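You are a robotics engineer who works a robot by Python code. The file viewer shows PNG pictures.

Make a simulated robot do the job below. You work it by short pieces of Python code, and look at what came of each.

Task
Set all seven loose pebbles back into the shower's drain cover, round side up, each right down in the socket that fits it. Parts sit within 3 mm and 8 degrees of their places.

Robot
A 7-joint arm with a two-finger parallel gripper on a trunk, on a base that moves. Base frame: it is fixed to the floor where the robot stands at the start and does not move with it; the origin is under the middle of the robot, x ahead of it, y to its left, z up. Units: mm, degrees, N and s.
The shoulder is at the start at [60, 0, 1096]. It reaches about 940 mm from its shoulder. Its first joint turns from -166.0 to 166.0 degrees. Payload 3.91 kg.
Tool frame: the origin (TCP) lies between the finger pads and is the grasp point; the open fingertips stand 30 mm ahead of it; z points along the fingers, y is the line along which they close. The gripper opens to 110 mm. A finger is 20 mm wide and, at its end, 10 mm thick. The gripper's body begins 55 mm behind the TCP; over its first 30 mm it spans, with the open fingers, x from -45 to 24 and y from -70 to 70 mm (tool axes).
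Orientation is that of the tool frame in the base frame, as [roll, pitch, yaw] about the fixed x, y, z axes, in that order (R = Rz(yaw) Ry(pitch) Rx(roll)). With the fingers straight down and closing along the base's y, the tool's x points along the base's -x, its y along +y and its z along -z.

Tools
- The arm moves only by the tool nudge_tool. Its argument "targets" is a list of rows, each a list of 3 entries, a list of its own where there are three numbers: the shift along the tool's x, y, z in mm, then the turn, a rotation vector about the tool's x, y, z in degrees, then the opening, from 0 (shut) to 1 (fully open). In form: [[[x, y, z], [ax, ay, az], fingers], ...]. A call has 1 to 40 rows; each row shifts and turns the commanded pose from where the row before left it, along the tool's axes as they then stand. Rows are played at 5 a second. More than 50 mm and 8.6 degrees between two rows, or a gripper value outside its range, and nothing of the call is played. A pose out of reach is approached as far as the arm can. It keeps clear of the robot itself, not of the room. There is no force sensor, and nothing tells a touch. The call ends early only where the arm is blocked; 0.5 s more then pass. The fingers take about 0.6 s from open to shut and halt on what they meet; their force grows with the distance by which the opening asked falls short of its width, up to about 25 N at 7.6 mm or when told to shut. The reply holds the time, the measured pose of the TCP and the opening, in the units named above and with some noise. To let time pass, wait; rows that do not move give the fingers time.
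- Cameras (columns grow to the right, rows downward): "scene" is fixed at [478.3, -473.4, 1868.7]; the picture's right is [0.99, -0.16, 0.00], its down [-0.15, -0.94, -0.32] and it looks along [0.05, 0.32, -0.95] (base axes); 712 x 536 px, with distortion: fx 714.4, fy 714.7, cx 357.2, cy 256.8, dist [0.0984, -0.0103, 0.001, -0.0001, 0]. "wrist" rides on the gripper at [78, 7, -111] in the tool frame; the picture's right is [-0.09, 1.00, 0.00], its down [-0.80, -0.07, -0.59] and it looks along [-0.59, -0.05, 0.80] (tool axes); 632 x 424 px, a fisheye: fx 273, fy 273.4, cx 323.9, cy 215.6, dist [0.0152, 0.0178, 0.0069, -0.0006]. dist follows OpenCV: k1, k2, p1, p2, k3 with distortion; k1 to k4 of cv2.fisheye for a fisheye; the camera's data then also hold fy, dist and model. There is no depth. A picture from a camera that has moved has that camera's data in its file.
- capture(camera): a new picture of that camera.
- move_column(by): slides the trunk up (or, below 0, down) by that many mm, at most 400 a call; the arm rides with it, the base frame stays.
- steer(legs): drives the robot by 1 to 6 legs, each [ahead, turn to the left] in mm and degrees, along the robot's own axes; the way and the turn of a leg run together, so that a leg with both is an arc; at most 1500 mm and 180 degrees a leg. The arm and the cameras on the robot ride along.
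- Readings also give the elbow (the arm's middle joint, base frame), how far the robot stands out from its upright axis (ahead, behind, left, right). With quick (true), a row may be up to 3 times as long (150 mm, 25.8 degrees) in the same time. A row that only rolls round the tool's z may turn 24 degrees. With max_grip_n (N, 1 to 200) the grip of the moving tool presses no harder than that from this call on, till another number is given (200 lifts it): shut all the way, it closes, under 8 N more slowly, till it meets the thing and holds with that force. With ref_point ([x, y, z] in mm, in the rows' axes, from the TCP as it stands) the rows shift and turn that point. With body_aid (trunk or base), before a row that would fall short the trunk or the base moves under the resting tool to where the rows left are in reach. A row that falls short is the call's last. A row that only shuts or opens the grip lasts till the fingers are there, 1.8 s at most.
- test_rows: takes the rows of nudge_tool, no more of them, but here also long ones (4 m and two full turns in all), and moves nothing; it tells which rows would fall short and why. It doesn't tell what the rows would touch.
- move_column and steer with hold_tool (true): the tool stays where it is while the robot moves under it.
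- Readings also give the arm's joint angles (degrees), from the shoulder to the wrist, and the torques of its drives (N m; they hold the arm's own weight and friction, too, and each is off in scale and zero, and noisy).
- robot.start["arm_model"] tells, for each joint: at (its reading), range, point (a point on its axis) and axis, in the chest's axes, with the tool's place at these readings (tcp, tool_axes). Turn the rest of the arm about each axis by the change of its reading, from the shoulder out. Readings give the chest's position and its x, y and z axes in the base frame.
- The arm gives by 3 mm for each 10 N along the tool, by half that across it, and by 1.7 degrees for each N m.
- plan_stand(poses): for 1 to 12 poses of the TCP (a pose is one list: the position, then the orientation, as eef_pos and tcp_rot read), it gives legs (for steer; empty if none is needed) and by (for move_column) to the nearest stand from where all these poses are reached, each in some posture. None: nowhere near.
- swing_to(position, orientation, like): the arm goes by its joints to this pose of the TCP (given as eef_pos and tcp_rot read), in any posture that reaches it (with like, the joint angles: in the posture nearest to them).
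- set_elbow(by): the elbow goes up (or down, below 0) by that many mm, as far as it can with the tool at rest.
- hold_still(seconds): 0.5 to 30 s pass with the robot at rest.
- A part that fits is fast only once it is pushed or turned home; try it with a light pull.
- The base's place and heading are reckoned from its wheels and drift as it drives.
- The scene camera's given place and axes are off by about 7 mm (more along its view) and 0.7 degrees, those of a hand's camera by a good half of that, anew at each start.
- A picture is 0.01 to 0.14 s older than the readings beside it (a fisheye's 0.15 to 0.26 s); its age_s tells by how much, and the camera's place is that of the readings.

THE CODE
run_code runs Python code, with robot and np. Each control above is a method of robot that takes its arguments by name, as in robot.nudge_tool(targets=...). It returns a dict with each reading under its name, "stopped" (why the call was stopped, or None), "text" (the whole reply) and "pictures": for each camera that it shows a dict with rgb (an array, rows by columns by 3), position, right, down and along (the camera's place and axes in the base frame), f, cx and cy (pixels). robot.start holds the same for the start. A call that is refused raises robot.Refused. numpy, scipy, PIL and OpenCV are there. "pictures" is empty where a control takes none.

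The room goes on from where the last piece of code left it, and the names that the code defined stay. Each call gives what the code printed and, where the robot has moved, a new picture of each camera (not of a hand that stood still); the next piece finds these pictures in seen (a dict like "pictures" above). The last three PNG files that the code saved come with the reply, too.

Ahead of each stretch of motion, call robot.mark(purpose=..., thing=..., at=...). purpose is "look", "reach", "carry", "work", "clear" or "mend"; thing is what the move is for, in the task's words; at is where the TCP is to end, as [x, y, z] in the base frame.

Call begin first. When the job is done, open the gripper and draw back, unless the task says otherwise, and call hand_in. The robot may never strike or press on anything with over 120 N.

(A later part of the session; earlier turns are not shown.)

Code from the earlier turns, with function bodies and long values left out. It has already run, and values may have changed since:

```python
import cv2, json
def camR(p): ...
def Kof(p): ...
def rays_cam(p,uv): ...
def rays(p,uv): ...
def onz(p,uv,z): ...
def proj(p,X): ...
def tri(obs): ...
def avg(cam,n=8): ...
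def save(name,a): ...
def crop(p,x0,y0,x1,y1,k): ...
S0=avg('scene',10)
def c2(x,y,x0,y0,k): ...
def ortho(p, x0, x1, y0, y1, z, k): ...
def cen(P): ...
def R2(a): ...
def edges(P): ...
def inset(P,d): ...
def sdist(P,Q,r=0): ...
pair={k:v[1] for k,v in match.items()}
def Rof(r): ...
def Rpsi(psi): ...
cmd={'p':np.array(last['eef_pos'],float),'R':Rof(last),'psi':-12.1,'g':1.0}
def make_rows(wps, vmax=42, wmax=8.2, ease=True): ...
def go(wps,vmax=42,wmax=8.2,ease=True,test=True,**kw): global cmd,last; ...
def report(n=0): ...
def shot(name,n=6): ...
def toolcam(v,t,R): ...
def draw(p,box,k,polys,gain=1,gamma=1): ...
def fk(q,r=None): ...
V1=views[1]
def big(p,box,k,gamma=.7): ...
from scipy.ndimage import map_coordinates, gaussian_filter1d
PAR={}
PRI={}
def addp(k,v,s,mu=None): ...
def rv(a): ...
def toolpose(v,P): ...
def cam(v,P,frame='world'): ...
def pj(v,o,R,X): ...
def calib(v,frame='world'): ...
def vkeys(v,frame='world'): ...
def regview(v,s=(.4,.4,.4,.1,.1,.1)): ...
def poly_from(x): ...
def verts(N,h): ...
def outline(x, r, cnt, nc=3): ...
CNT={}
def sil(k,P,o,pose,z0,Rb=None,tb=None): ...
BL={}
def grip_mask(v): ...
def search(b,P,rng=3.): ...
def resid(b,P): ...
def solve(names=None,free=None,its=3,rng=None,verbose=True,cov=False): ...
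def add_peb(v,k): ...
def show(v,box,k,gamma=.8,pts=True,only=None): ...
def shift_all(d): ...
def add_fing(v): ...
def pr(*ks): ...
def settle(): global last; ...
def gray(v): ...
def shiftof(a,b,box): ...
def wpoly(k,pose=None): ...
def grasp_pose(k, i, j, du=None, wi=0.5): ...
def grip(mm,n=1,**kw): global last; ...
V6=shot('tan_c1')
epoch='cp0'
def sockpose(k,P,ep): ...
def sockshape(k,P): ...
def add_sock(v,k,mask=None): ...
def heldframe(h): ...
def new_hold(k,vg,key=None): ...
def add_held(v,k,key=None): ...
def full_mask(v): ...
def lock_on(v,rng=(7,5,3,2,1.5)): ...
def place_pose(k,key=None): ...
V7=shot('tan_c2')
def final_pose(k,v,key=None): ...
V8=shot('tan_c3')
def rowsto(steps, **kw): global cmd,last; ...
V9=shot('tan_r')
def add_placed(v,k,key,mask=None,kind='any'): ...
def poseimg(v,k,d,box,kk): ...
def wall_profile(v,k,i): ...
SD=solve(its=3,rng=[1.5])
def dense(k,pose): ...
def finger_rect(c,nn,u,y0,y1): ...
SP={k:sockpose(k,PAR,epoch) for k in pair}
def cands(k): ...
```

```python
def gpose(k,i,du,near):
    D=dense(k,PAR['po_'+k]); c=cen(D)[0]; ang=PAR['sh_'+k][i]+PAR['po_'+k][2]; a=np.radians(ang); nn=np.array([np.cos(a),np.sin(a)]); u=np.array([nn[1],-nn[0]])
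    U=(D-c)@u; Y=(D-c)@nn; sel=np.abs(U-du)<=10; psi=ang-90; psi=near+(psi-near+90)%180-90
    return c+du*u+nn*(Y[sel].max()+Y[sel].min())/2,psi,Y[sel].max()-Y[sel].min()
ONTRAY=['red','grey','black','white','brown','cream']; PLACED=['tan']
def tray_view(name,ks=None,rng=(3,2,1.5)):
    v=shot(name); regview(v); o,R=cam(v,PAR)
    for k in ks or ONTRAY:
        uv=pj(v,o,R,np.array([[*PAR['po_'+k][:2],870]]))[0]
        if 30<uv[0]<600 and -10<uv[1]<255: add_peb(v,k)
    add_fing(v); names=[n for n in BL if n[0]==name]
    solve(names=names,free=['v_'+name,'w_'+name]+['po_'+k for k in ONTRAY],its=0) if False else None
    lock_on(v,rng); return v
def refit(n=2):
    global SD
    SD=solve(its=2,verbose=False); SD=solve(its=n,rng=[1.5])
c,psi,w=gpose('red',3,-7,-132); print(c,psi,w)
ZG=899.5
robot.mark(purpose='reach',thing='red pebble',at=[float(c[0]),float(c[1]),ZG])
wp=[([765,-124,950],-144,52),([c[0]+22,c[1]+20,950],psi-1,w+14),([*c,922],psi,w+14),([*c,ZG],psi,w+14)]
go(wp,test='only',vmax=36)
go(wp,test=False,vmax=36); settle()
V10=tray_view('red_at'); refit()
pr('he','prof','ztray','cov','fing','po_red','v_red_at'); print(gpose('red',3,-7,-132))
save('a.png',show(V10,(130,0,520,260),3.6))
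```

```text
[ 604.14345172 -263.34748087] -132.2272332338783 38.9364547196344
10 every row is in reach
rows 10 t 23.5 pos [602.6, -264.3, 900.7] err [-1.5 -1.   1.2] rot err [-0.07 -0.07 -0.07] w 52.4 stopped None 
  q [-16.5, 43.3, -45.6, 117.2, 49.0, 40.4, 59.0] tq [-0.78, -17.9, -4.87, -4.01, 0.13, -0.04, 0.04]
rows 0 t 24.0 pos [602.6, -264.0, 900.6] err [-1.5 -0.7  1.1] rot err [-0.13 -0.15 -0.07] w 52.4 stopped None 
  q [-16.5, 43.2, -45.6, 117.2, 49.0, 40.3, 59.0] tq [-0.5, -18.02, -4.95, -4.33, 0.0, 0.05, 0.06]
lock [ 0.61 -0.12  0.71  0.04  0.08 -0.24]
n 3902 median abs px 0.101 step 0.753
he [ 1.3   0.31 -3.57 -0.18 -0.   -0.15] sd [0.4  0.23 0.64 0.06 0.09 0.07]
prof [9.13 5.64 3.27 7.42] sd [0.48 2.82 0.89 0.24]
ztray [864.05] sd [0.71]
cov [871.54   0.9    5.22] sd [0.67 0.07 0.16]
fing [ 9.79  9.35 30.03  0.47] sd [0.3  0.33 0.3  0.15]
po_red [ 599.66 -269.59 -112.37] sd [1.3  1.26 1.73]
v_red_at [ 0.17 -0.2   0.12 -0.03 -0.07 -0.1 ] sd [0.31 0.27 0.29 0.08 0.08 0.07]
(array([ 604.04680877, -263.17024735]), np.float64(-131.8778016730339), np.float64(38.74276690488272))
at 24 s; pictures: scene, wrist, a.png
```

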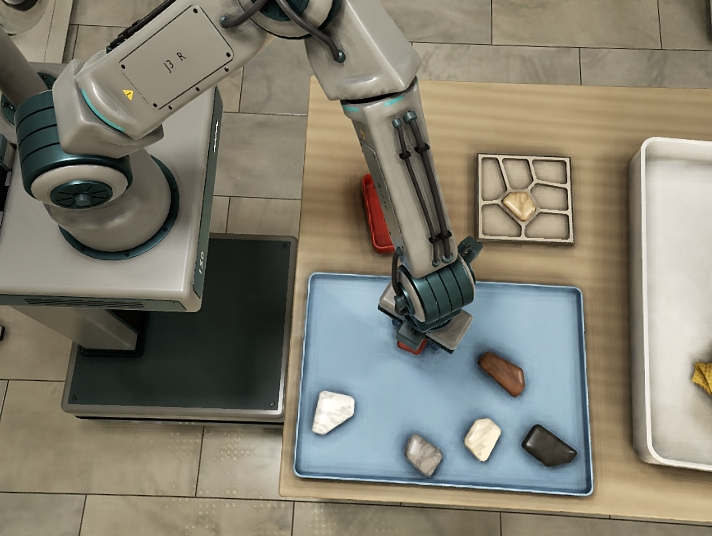

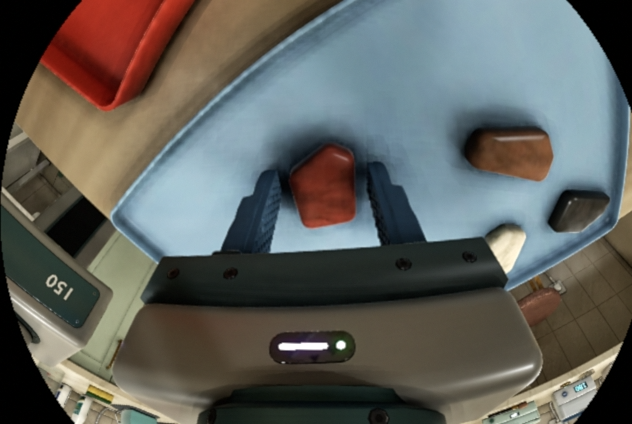

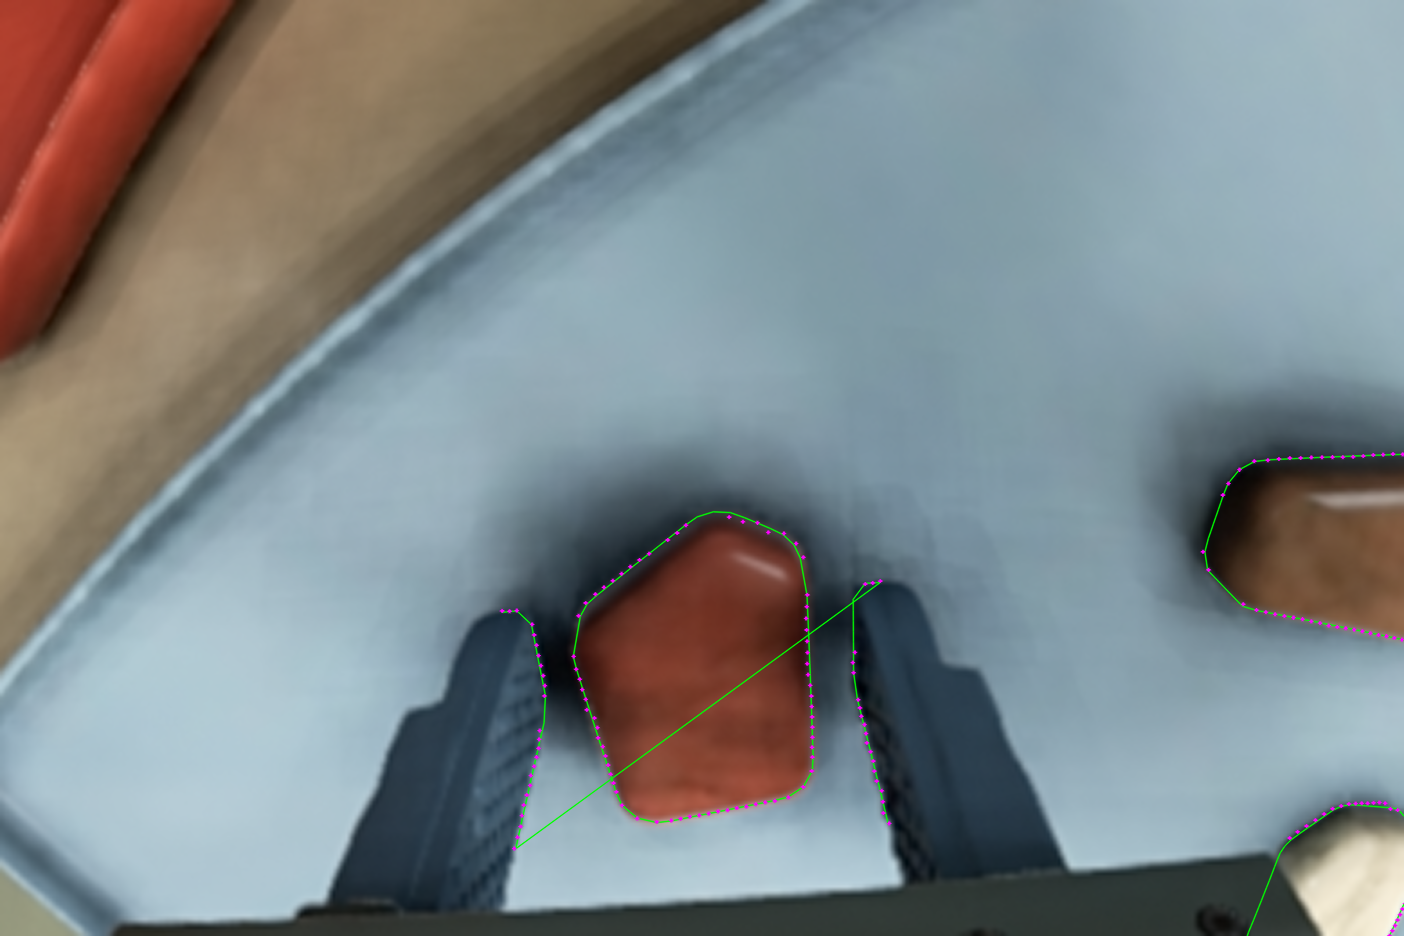

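```python
def take(k,vg,force=14):
    grip(0,max_grip_n=force)
    v=shot(k+'_held'); new_hold(k,vg); add_held(v,k)
    solve(names=[(v['name'],'h_'+k)],free=['h_'+k],its=4,rng=[3,2,1.5],verbose=False); print('held',PAR['h_'+k].round(2),'from',PRI['h_'+k][0].round(2))
    ONTRAY.remove(k); return v
def cover_view(name,k=None,rng=(3,2,1.5),key=None,s=None):
    v=shot(name); regview(v); v['placed']=list(PLACED); v['epoch']=epoch
    if s is not None: PRI['v_'+name][1][:]=s
    if k: add_held(v,k,key)
    for o in pair:
        if o not in PLACED: add_sock(v,o,full_mask)
    lock_on(v,rng); return v
def carry_wp(k,psi_near,hover=9,top=955):
    c0=cmd['psi']; cmd['psi']=psi_near; xy,psi,z=place_pose(k); cmd['psi']=c0
    p=cmd['p']; d=xy-p[:2]; d/=np.linalg.norm(d); dp=psi-c0
    return [([*(p[:2]+d*1),p[2]+24],c0+dp*.01,0),([*(p[:2]+d*35),top],c0+dp*.14,0),([*(xy-d*28),top],psi-dp*.1,0),([*xy,z+30],psi,0),([*xy,z+hover],psi,0)]
S10=avg('scene',6); S10['R0']=S0['R0']; S10['name']='S10'
V11=take('red',V10)
wp=carry_wp('red',-21); print(wp[-1]); go(wp,test='only')
save('a.png',show(V11,(240,120,410,240),6))
save('b.png',poseimg(S10,'tan',[([0,0,0,-5,0,0],(0,255,0))],(492,180,545,230),18))
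```

```text
rows 1 t 25.0 pos [602.7, -264.0, 900.5] err [-1.4 -0.7  1. ] rot err [-0.07 -0.07 -0.07] w 38.3 stopped None 
  q [-16.5, 43.3, -45.6, 117.2, 49.0, 40.4, 59.0] tq [-0.78, -16.95, -5.01, -4.56, -0.03, 0.14, 0.08]
held [-7.4400e+00 -1.2800e+00 -1.6051e+02 -3.5450e+01  1.1000e-01  2.3000e-01] from [  -7.62   -0.59 -160.04  -35.57    0.      0.  ]
([np.float64(830.3413412749936), np.float64(-96.31456112875303), np.float64(915.9899677475868)], np.float64(-21.143397983586965), 0)
16 every row is in reach
at 25 s; pictures: scene, wrist, a.png, b.png
```

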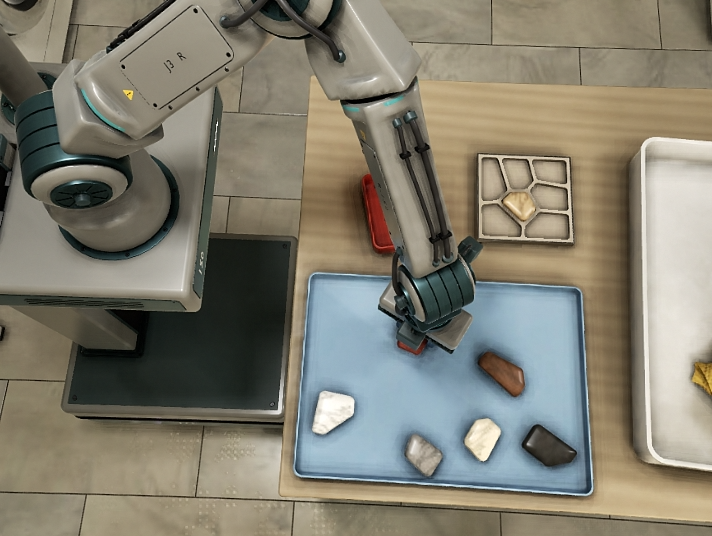

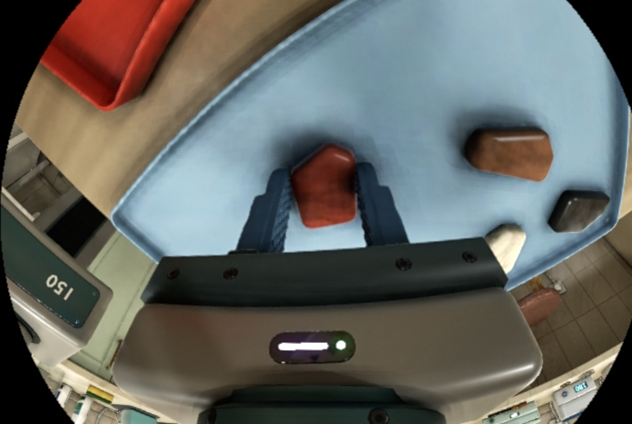

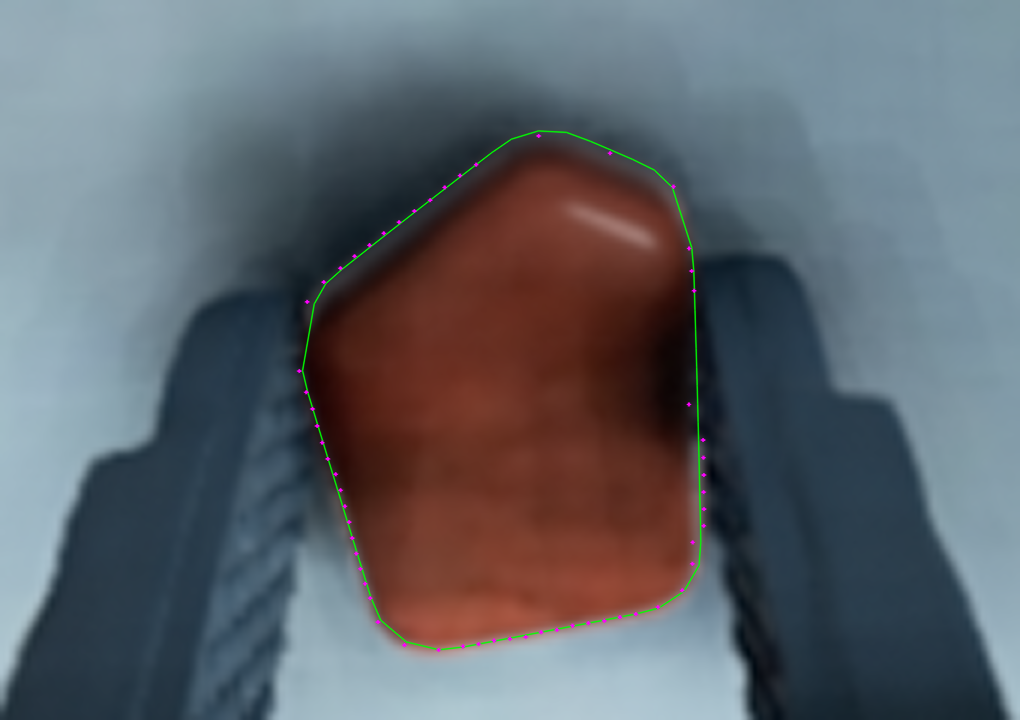

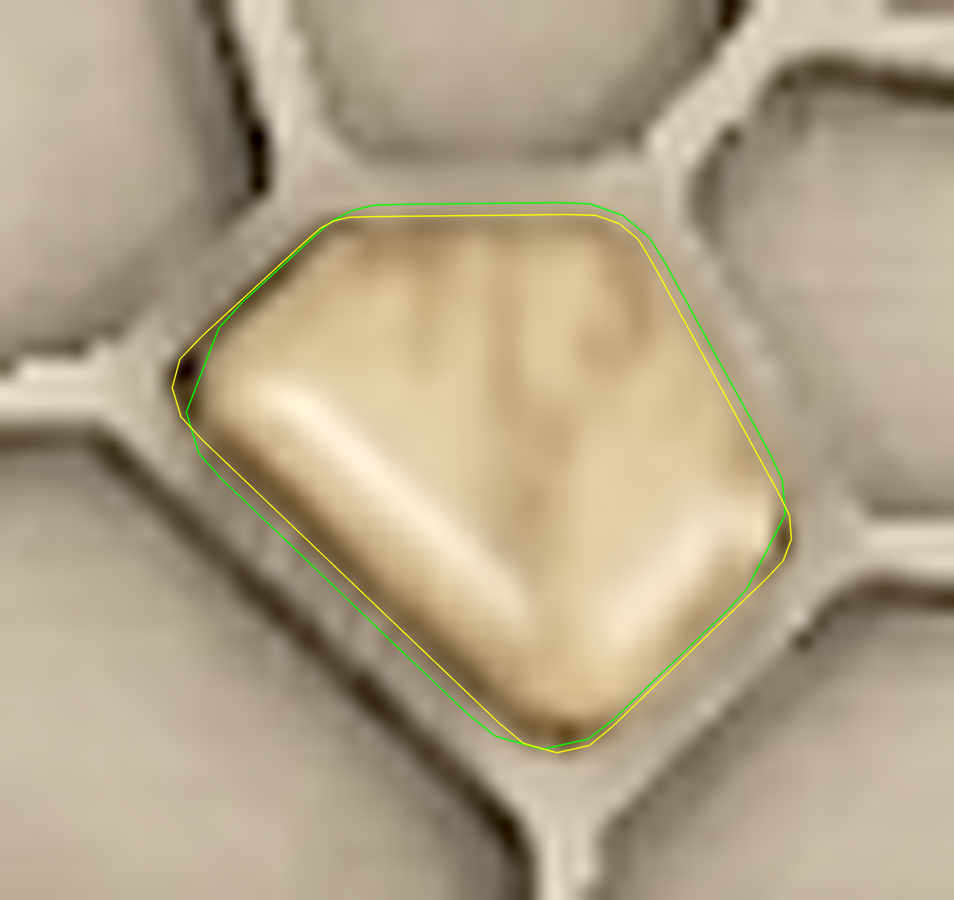

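```python
xy=wp[-1][0]
robot.mark(purpose='carry',thing='red pebble',at=[float(xy[0]),float(xy[1]),903.5])
go(wp,test=False); settle()
V12=cover_view('red_c1','red'); print(PAR['h_red'].round(2))
refit()
pr('he','prof','ztray','cov','fing','h_red','v_red_c1'); print(final_pose('red',V12),cmd['p'],cmd['psi'])
save('a.png',show(V12,(170,0,490,260),4.5))
save('b.png',draw(V12,(230,20,420,240),6,[],gamma=.8))
```

```text
rows 16 t 28.8 pos [830.0, -96.3, 915.5] err [-0.3  0.  -0.5] rot err [-0.13 -0.06 -0.16] w 38.3 stopped None 
  q [-19.6, 51.9, -22.7, 79.3, 22.1, 53.1, 0.6] tq [-0.73, -24.83, -3.22, -6.47, -0.01, 0.06, 0.09]
rows 0 t 29.3 pos [830.0, -96.3, 915.6] err [-0.3  0.  -0.4] rot err [-0.22 -0.02 -0.16] w 38.3 stopped None 
  q [-19.6, 51.9, -22.7, 79.3, 22.1, 53.1, 0.6] tq [-0.5, -24.58, -3.11, -6.82, 0.03, 0.07, 0.05]
lock [-1.69 -0.44 -0.25 -0.33 -0.02 -0.26]
[-7.3900e+00 -8.6000e-01 -1.6054e+02 -3.5620e+01 -7.0000e-02  4.0000e-02]
n 4324 median abs px 0.101 step 0.083
he [ 1.91  0.58 -4.15 -0.11  0.01 -0.09] sd [0.29 0.2  0.6  0.05 0.07 0.06]
prof [9.25 6.37 3.31 7.42] sd [0.43 2.91 0.87 0.23]
ztray [863.9] sd [0.7]
cov [8.7186e+02 8.6000e-01 5.2300e+00] sd [0.64 0.07 0.14]
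fing [10.15  9.06 30.04  0.62] sd [0.27 0.31 0.3  0.14]
h_red [-7.2600e+00 -8.8000e-01 -1.6045e+02 -3.5870e+01 -1.6000e-01  3.6000e-01] sd [1.2  1.15 1.7  0.72 0.59 0.54]
v_red_c1 [-0.55 -0.31 -0.23 -0.11 -0.   -0.15] sd [0.32 0.25 0.22 0.09 0.09 0.06]
(array([831.61753304, -95.40643842]), np.float64(-21.05385777389861), np.float64(907.864013759535)) [830.34134127 -96.31456113 915.98996775] -21.143397983586965
at 29 s; pictures: scene, wrist, a.png, b.png
```

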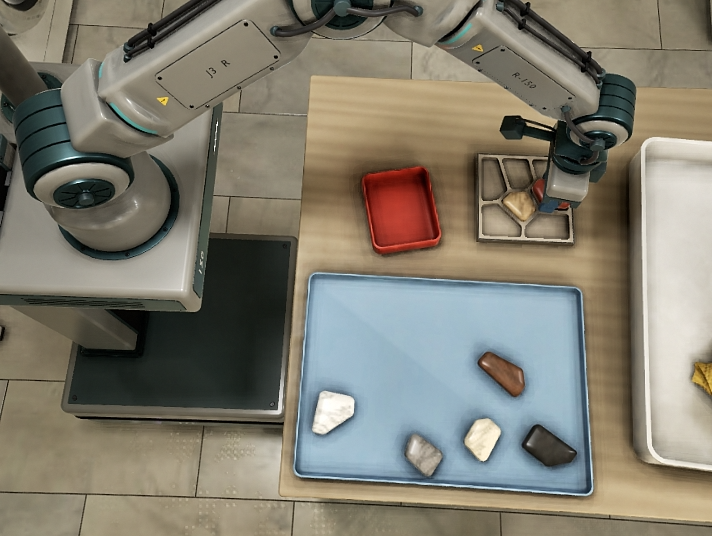

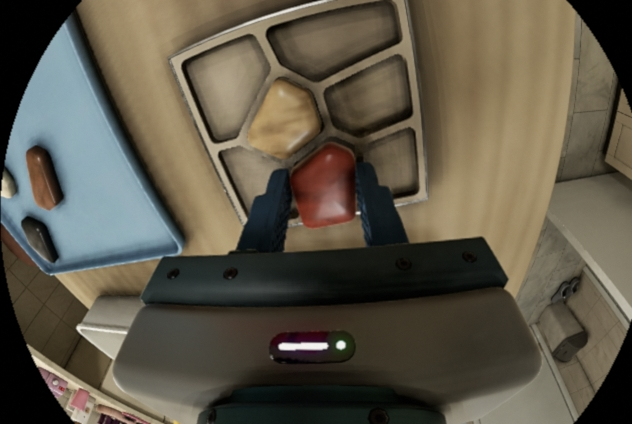

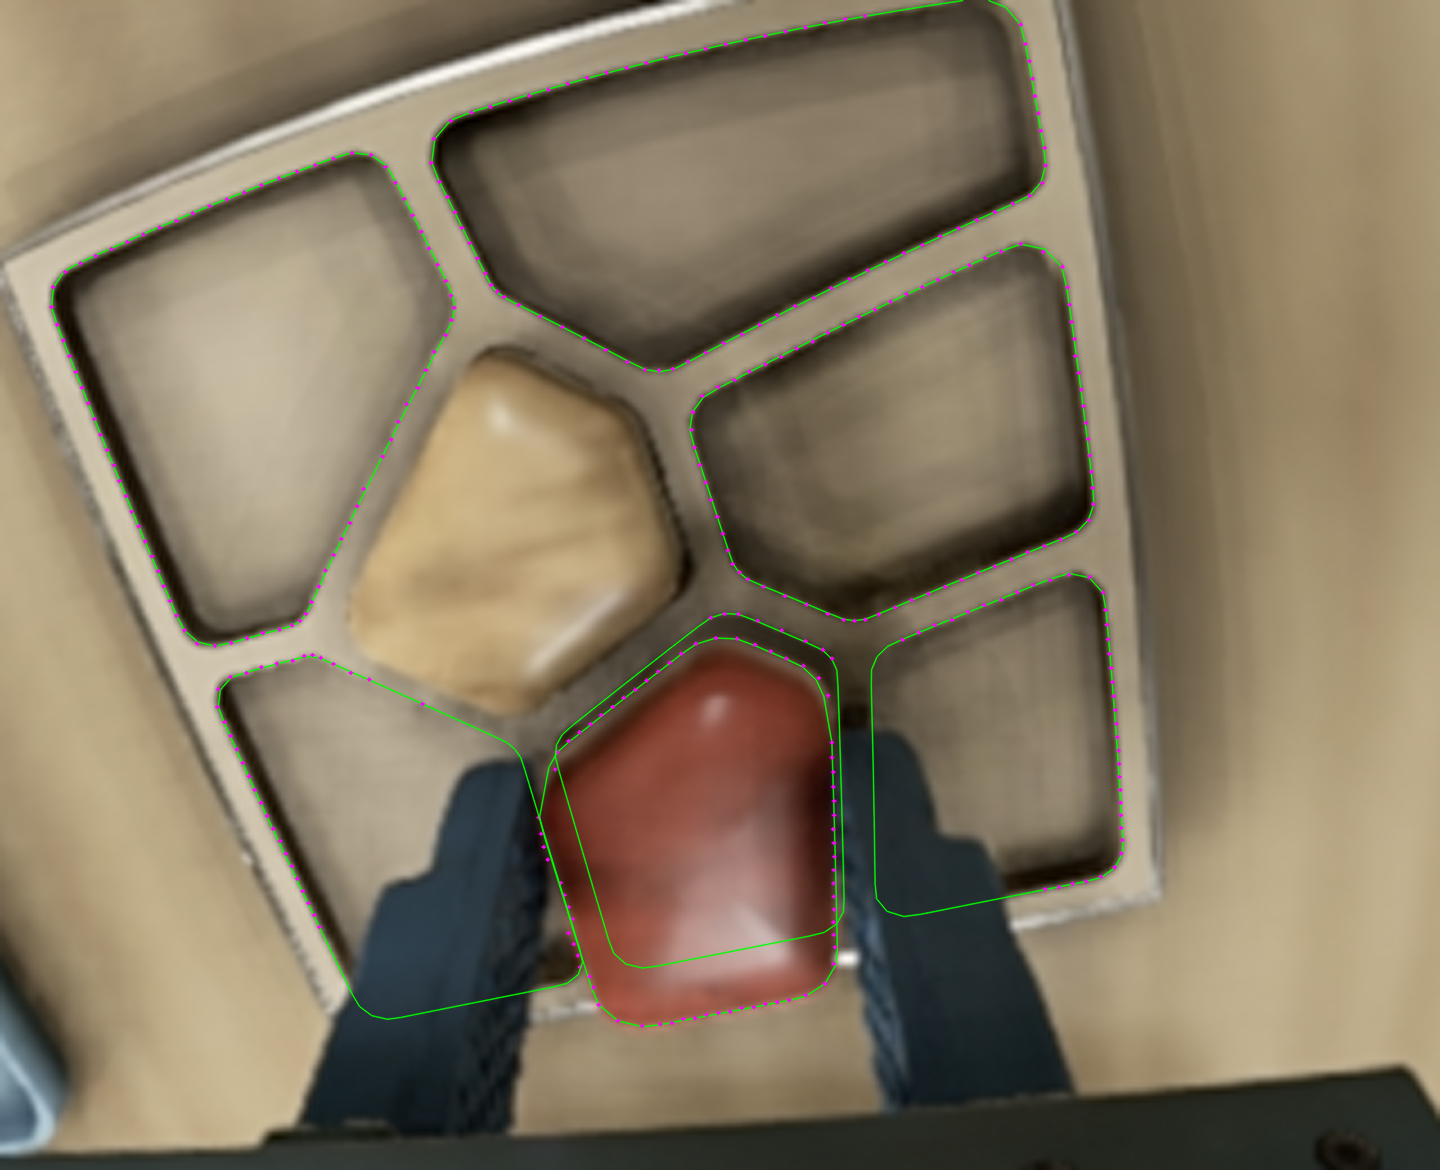

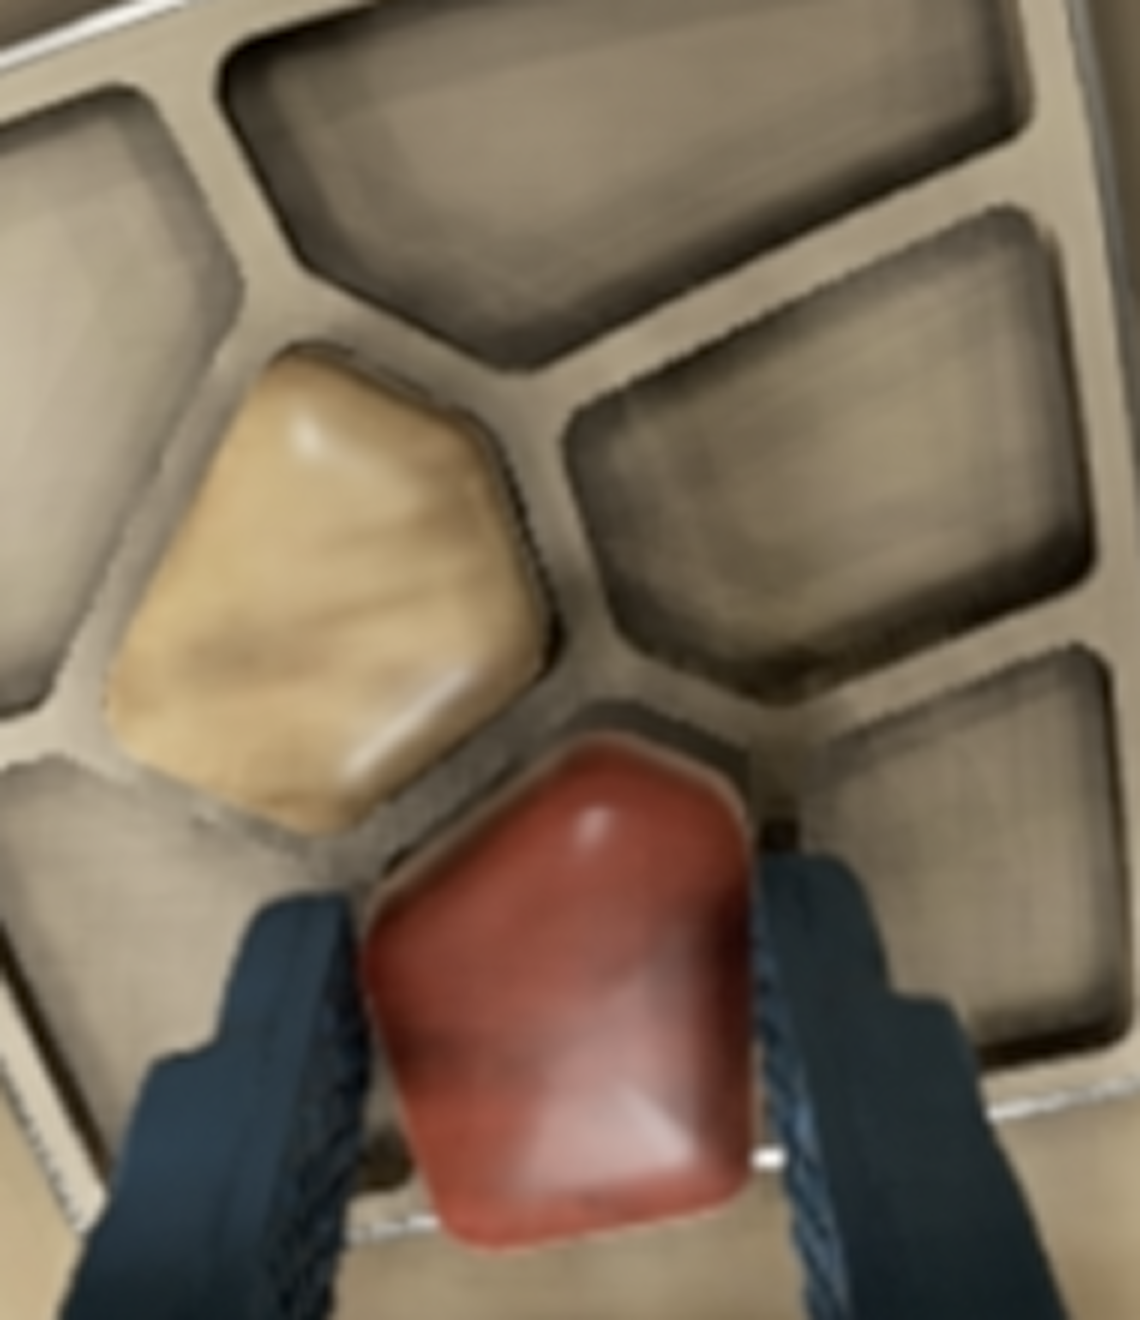

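```python
def final_pose(k,v,key=None,f=.9):
    xy,psi,z=place_pose(k,key); d=PAR['v_'+v['name']]
    return xy-f*d[:2],psi-f*d[5],z-f*d[2]
ZT=903.5
def lower(k,v,zend=ZT):
    xy,psi,z=final_pose(k,v); z0=cmd['p'][2]
    st=[([*xy,z+4.5],psi,0),([*xy,z+2],psi,0)]
    zz=z+2
    while zz-2.6>zend+.5: zz-=2.4; st.append(([*xy,zz],psi,0))
    st.append(([*xy,zend],psi,0)); rowsto(st); settle()
    return xy,psi
xy,psi=lower('red',V12)
V13=cover_view('red_c2','red',s=[.6,.6,2,.15,.15,.2]); print(PAR['h_red'].round(2))
save('a.png',np.hstack([show(V13,(260,110,390,245),6),draw(V13,(260,110,390,245),6,[],gamma=.7)]))
```

```text
rows 5 t 30.6 pos [831.0, -95.9, 903.3] err [-0.8 -0.6 -0.2] rot err [-0.13 -0.06 -0.29] w 38.3 stopped None 
  q [-19.5, 53.2, -22.3, 79.0, 22.4, 52.1, 0.7] tq [-0.09, -24.4, -2.79, -6.16, 0.11, 0.03, -0.02]
rows 0 t 31.1 pos [830.9, -95.9, 903.3] err [-0.9 -0.6 -0.2] rot err [-0.13 -0.06 -0.29] w 38.3 stopped None 
  q [-19.5, 53.2, -22.3, 79.0, 22.4, 52.1, 0.7] tq [-0.6, -24.36, -3.15, -6.42, -0.04, 0.08, 0.03]
lock [-0.36  0.41 -0.17 -0.18 -0.07 -0.33]
[  -8.61   -0.8  -160.36  -35.88   -0.     -0.44]
at 31 s; pictures: scene, wrist, a.png
```

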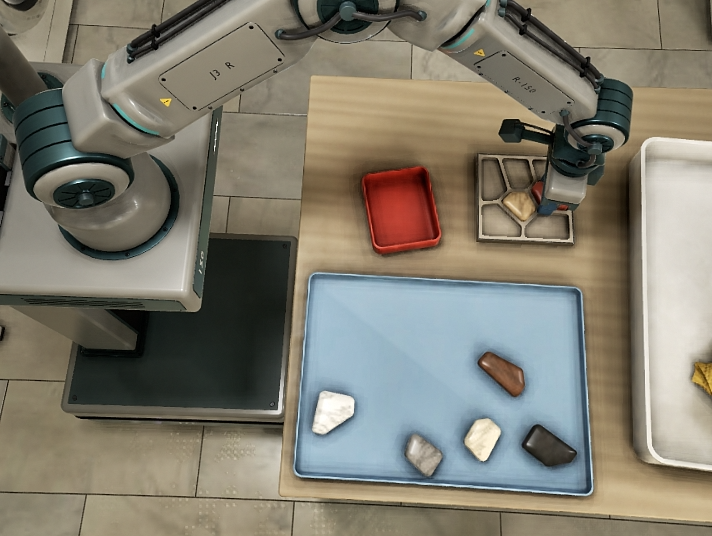

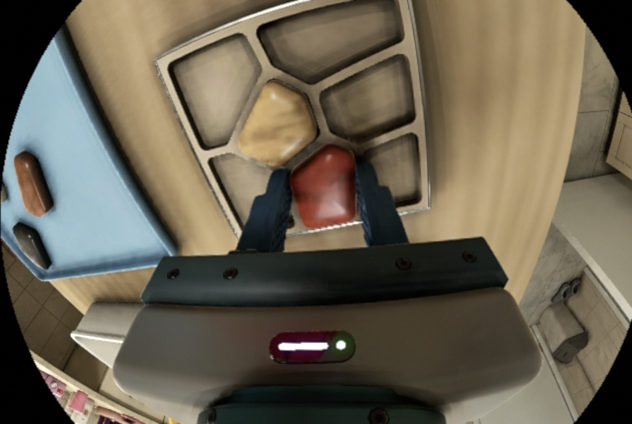

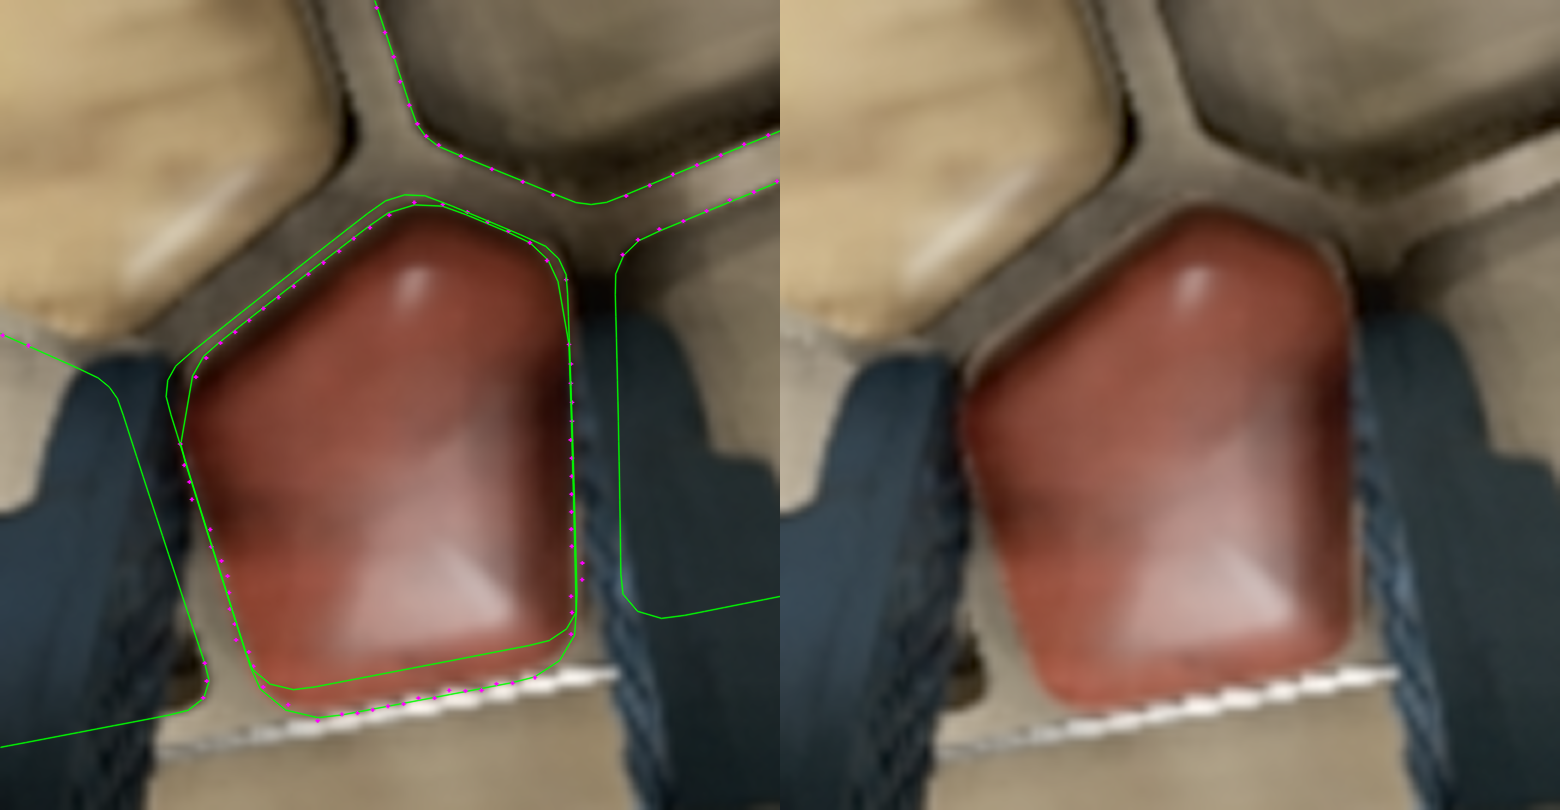

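```python
del BL[('red_c2','h_red')]
solve(names=[('red_c1','h_red'),('red_held','h_red')],free=['h_red'],its=2,verbose=False)
Sc=calib(S0); 
X,res=tri([(calib(V1),c2(1226,265,100,0,3)),(Sc,c2(103,538,270,60,2.5)),(calib(V10),np.array([113.5,216.]))]); print(X,res)
zr=X[2]
GR={'grey':(3,4,57),'black':(2,4,44),'white':(0,4,-112),'brown':(4,-9,-54),'cream':(3,-4,-56)}
x0,x1,y0,y1,kk=400,830,-530,-280,3.4
im=np.clip(ortho(Sc,x0,x1,y0,y1,zr,kk),0,255).astype(np.uint8).copy()
for k,(i,du,near) in GR.items():
    c,ps,w=gpose(k,i,du,near); print(k,c.round(1),round(ps,1),round(w,1)); u=R2(ps)[:,0]; nn=R2(ps)[:,1]
    for sg in(-1,1):
        q=np.array([c+a*u+sg*b*nn for a,b in[(-10,w/2+6),(10,w/2+6),(10,w/2+16),(-10,w/2+16)]])
        cv2.polylines(im,[np.round(np.c_[(q[:,0]-x0)*kk,(y1-q[:,1])*kk]).astype(np.int32)],True,(255,0,0),1)
save('a.png',im)
```

```text
[ 467.62595813 -156.77072329  868.39187423] [array([-0. ,  0.4]), array([-0.3, -0. ]), array([ 0.2, -0. ])]
grey [ 580.7 -425.2] 57.7 47.9
black [ 747.5 -444.5] 43.7 62.9
white [ 473.  -350.1] -111.5 50.5
brown [ 716.5 -346.1] -53.4 36.1
cream [ 664.3 -423.1] -56.2 48.9
at 31 s; pictures: a.png
```

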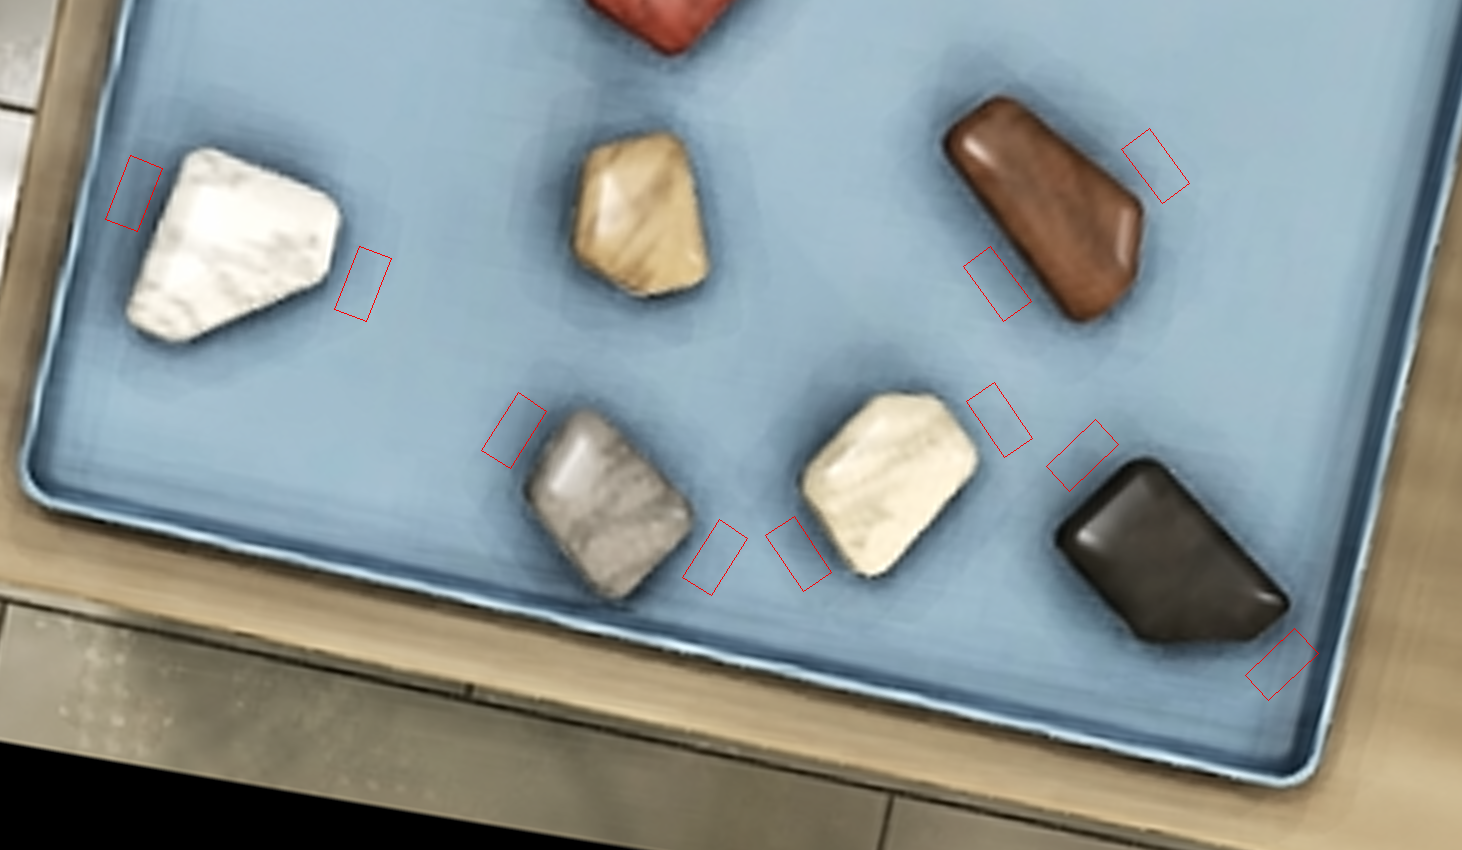

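```python
def release(k,w,extra=7):
    p=cmd['p'].copy(); ps=cmd['psi']
    robot.mark(purpose='clear',thing=k+' pebble',at=[float(p[0]),float(p[1]),float(p[2]+22)])
    rowsto([(p,ps,w+extra*.6),(p,ps,w+extra),(p,ps,w+extra),(p+[0,0,1.5],ps,w+extra),(p+[0,0,9],ps,w+extra),(p+[0,0,22],ps,w+extra)]); PLACED.append(k)
def reach_wp(k,op=13,zend=ZG,top=950):
    i,du,near=GR[k]; c,psi,w=gpose(k,i,du,near); p=cmd['p']; d=c-p[:2]; d/=np.linalg.norm(d); c0=cmd['psi']; dp=psi-c0; g=cmd['g']*110
    wp=[([*(p[:2]+d*28),top],c0+dp*.1,g+(w+op-g)*.2),([*(c-d*28),top],psi-dp*.1,w+op),([*c,924],psi,w+op)]
    if zend<924: wp.append(([*c,zend],psi,w+op))
    return wp,c,psi,w
release('red',38.3)
V14=cover_view('red_r',None)
save('a.png',draw(V14,(230,40,420,230),6,[],gamma=.8))
wp,c,psi,w=reach_wp('grey'); go(wp,test='only')
```

```text
rows 6 t 33.2 pos [831.4, -95.2, 926.3] err [-0.4  0.1  0.8] rot err [-0.13 -0.06 -0.19] w 45.5 stopped None 
  q [-19.7, 51.2, -22.7, 78.8, 21.6, 54.2, 0.9] tq [-0.43, -23.59, -2.96, -6.84, 0.05, 0.14, 0.07]
lock [-0.39  0.44 -1.2  -0.17 -0.07 -0.01]
13 every row is in reach
at 33 s; pictures: scene, wrist, a.png
```

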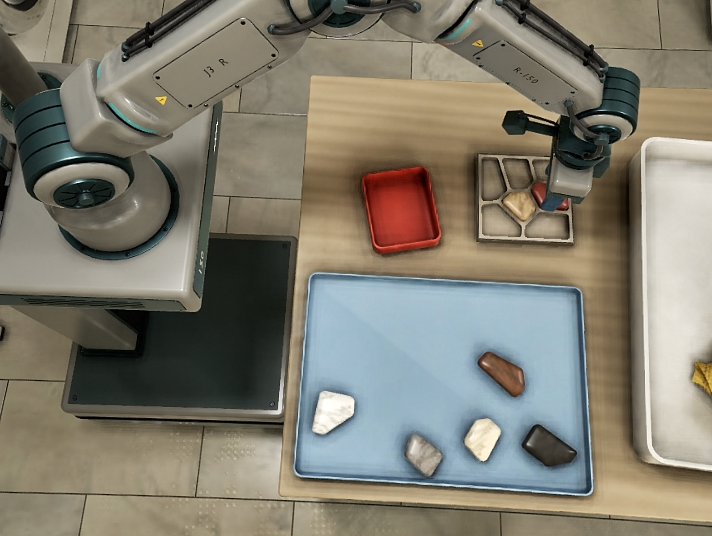

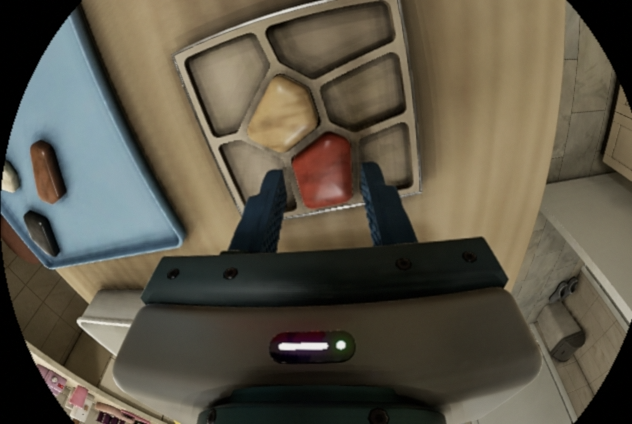

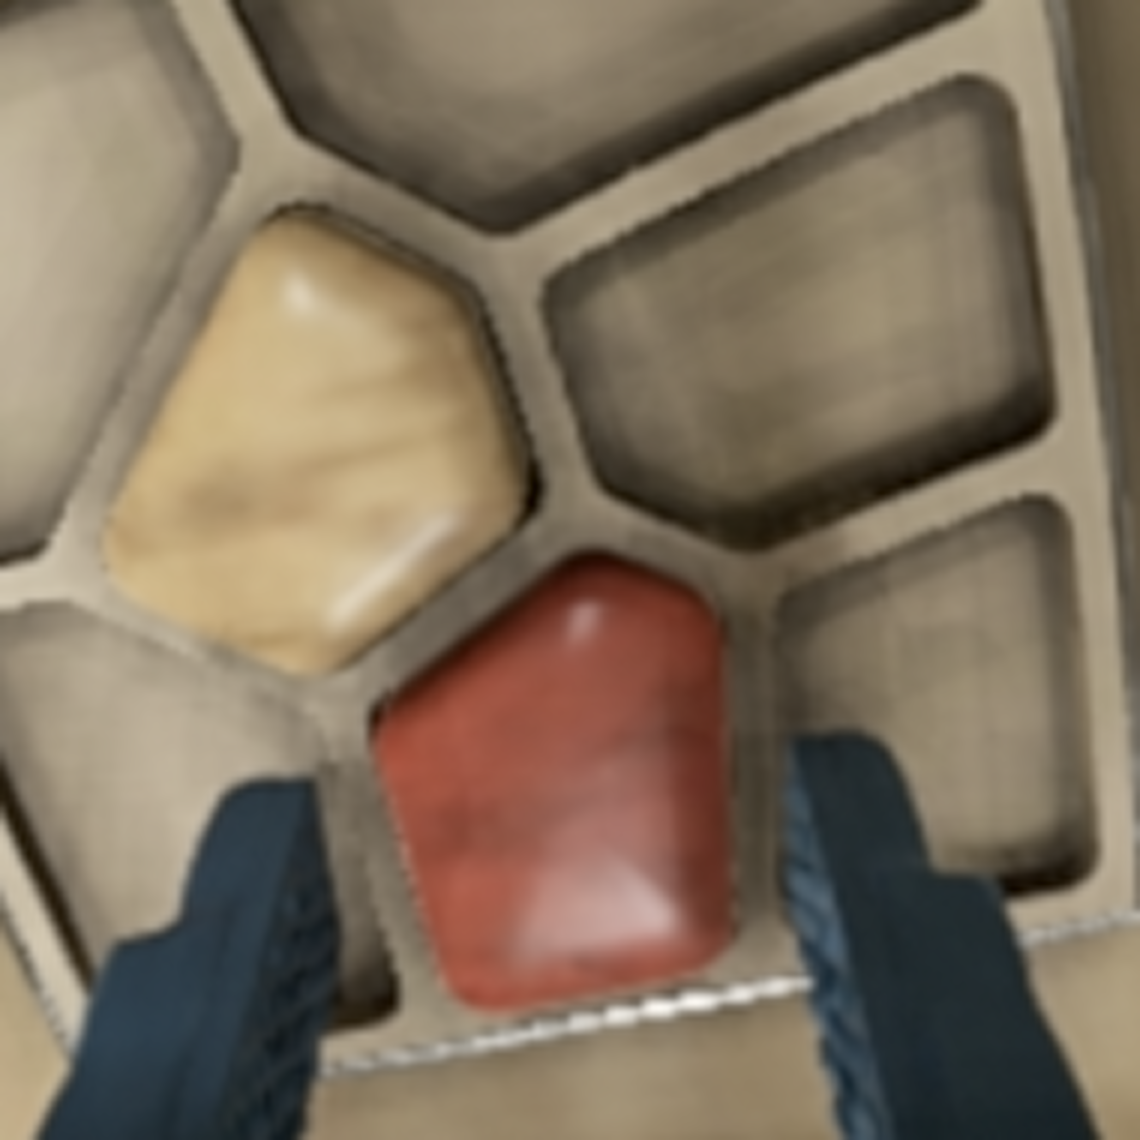

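```python
PRI['v_red_r'][1][:]=[.6,.6,2,.15,.15,.2]
def sockonly(v):
    for n in [n for n,b in BL.items() if b['v'] is v and n[1].startswith('h_')]: pass
def fit_placed(k,vs,its=5,show_=True,kk=8):
    key='pl_'+k; names=[]
    def mk(v):
        if v['model']!='fisheye': return np.zeros(v['rgb'].shape[:2],np.uint8)
        m=grip_mask(v).copy()
        if 'held' in v:
            o,R=cam(v,PAR,'tool'); Rb,tb=heldframe(PAR[v['held'][1]]); X=sil(v['held'][0],PAR,o,np.zeros(3),0.,Rb,tb)[0]; ex=np.zeros_like(m)
            cv2.fillConvexPoly(ex,cv2.convexHull(np.round(pj(v,o,R,X)).astype(np.int32)),1); m|=cv2.dilate(ex,np.ones((7,7),np.uint8))
        return m
    for v in vs:
        add_placed(v,k,key,mk,kind='chroma' if k in('tan','red','brown') else 'any'); names.append((v['name'],'p_'+k)); BL[names[-1]]['thr']=3
    sd=solve(names=names,free=[key],its=its,rng=[3,2,1.5]); print(k,PAR[key].round(2),'sd',sd[key].round(2))
    tiles=[]
    for v in vs:
        o,R=cam(v,PAR); c=np.round(pj(v,o,R,np.array([[*sockpose(k,PAR,epoch)[:2],872]]))[0]).astype(int)
        h=52 if v['model']=='fisheye' else 26; c=np.clip(c,h,np.array(v['rgb'].shape[1::-1])-h)
        if show_: tiles.append(show(v,(c[0]-h,c[1]-h,c[0]+h,c[1]+h),5 if h==52 else 10,only=['p_'+k]))
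    for n in names: del BL[n]
    return tiles
t=fit_placed('tan',[V9,V12,V14,S10]); t2=fit_placed('red',[V14])
while len(t+t2)<6: t2.append(t[0]*0)
T=t+t2; save('a.png',np.vstack([np.hstack(T[:3]),np.hstack(T[3:6])]))
```

```text
n 153 median abs px 0.102 step 0.04
tan [-0.62 -0.96  0.48 -5.3  -0.07  1.72] sd [0.09 0.1  0.28 0.14 0.77 0.82]
n 49 median abs px 0.097 step 0.037
red [ 0.25  0.    0.04 -5.4   0.25  0.81] sd [0.56 0.37 0.39 0.7  1.6  2.48]
at 33 s; pictures: a.png
```

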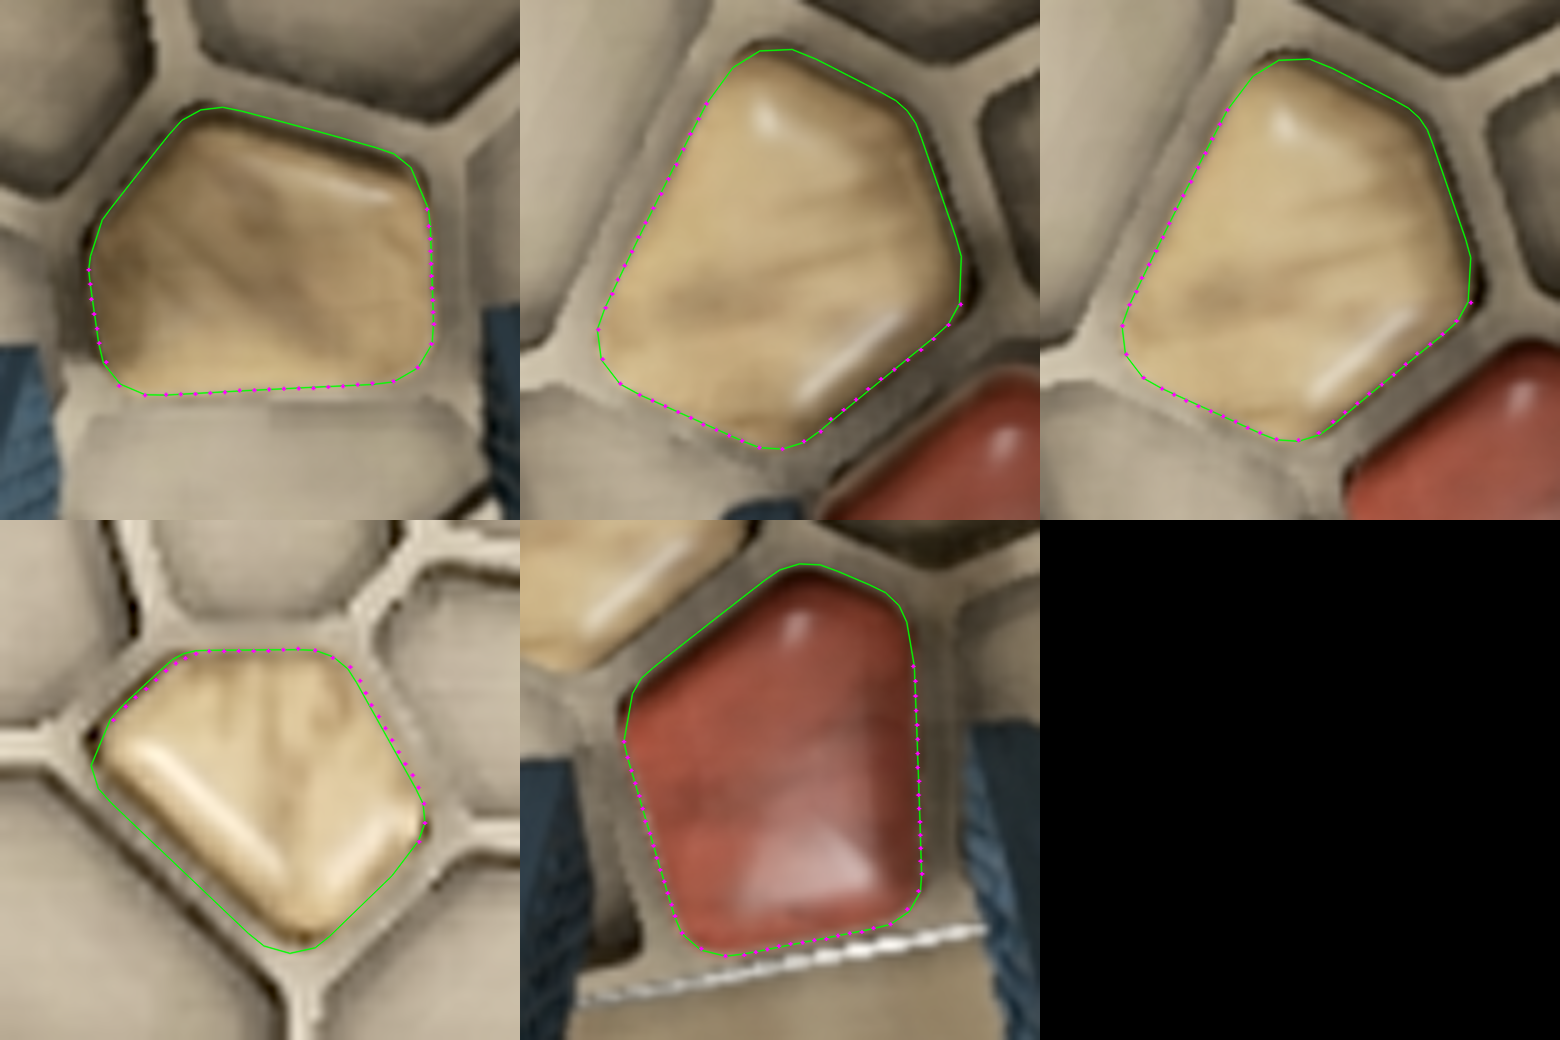

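```python
robot.mark(purpose='reach',thing='grey pebble',at=[float(c[0]),float(c[1]),ZG])
go(wp,test=False); settle()
V15=tray_view('grey_at'); refit()
pr('he','prof','ztray','cov','fing','po_grey','v_grey_at'); print(gpose('grey',*GR['grey']),cmd['p'],cmd['psi'])
save('a.png',show(V15,(130,0,520,260),3.6))
```

```text
rows 13 t 36.2 pos [579.6, -426.0, 899.0] err [-1.1 -0.8 -0.5] rot err [-0.14 -0.03 -0.03] w 60.7 stopped None 
  q [32.3, 42.1, -4.9, 99.0, 5.2, 39.0, -109.8] tq [-0.69, -21.6, -0.8, -5.72, -0.07, -0.05, 0.06]
rows 0 t 36.7 pos [579.5, -425.7, 899.2] err [-1.2 -0.5 -0.3] rot err [-0.11 -0.17 -0.13] w 60.7 stopped None 
  q [32.2, 42.0, -4.9, 99.0, 5.1, 39.0, -109.7] tq [-0.51, -21.65, -0.54, -5.86, 0.02, 0.03, 0.03]
lock [-0.   -1.02 -0.29 -0.07 -0.01  0.1 ]
Traceback (most recent call last):
  File "code31", line 17, in refit
    SD=solve(its=2,verbose=False); SD=solve(its=n,rng=[1.5])
                                      ~~~~~^^^^^^^^^^^^^^^^^
  File "code15", line 114, in solve
    for b in bs: search(b,PAR,rng[min(it,len(rng)-1)])
                 ~~~~~~^^^^^^^^^^^^^^^^^^^^^^^^^^^^^^^
  File "code15", line 99, in search
    mk=b['mask'](v) if 'mask' in b else grip_mask(v)
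       ~~~~~~~~~^^^
  File "code22", line 38, in full_mask
    b=BL[(v['name'],'h_'+v['held'][0])]; o,R=cam(v,PAR,'tool')
      ~~^^^^^^^^^^^^^^^^^^^^^^^^^^^^^^^
KeyError: ('red_c2', 'h_red')
at 37 s; pictures: scene, wrist
```

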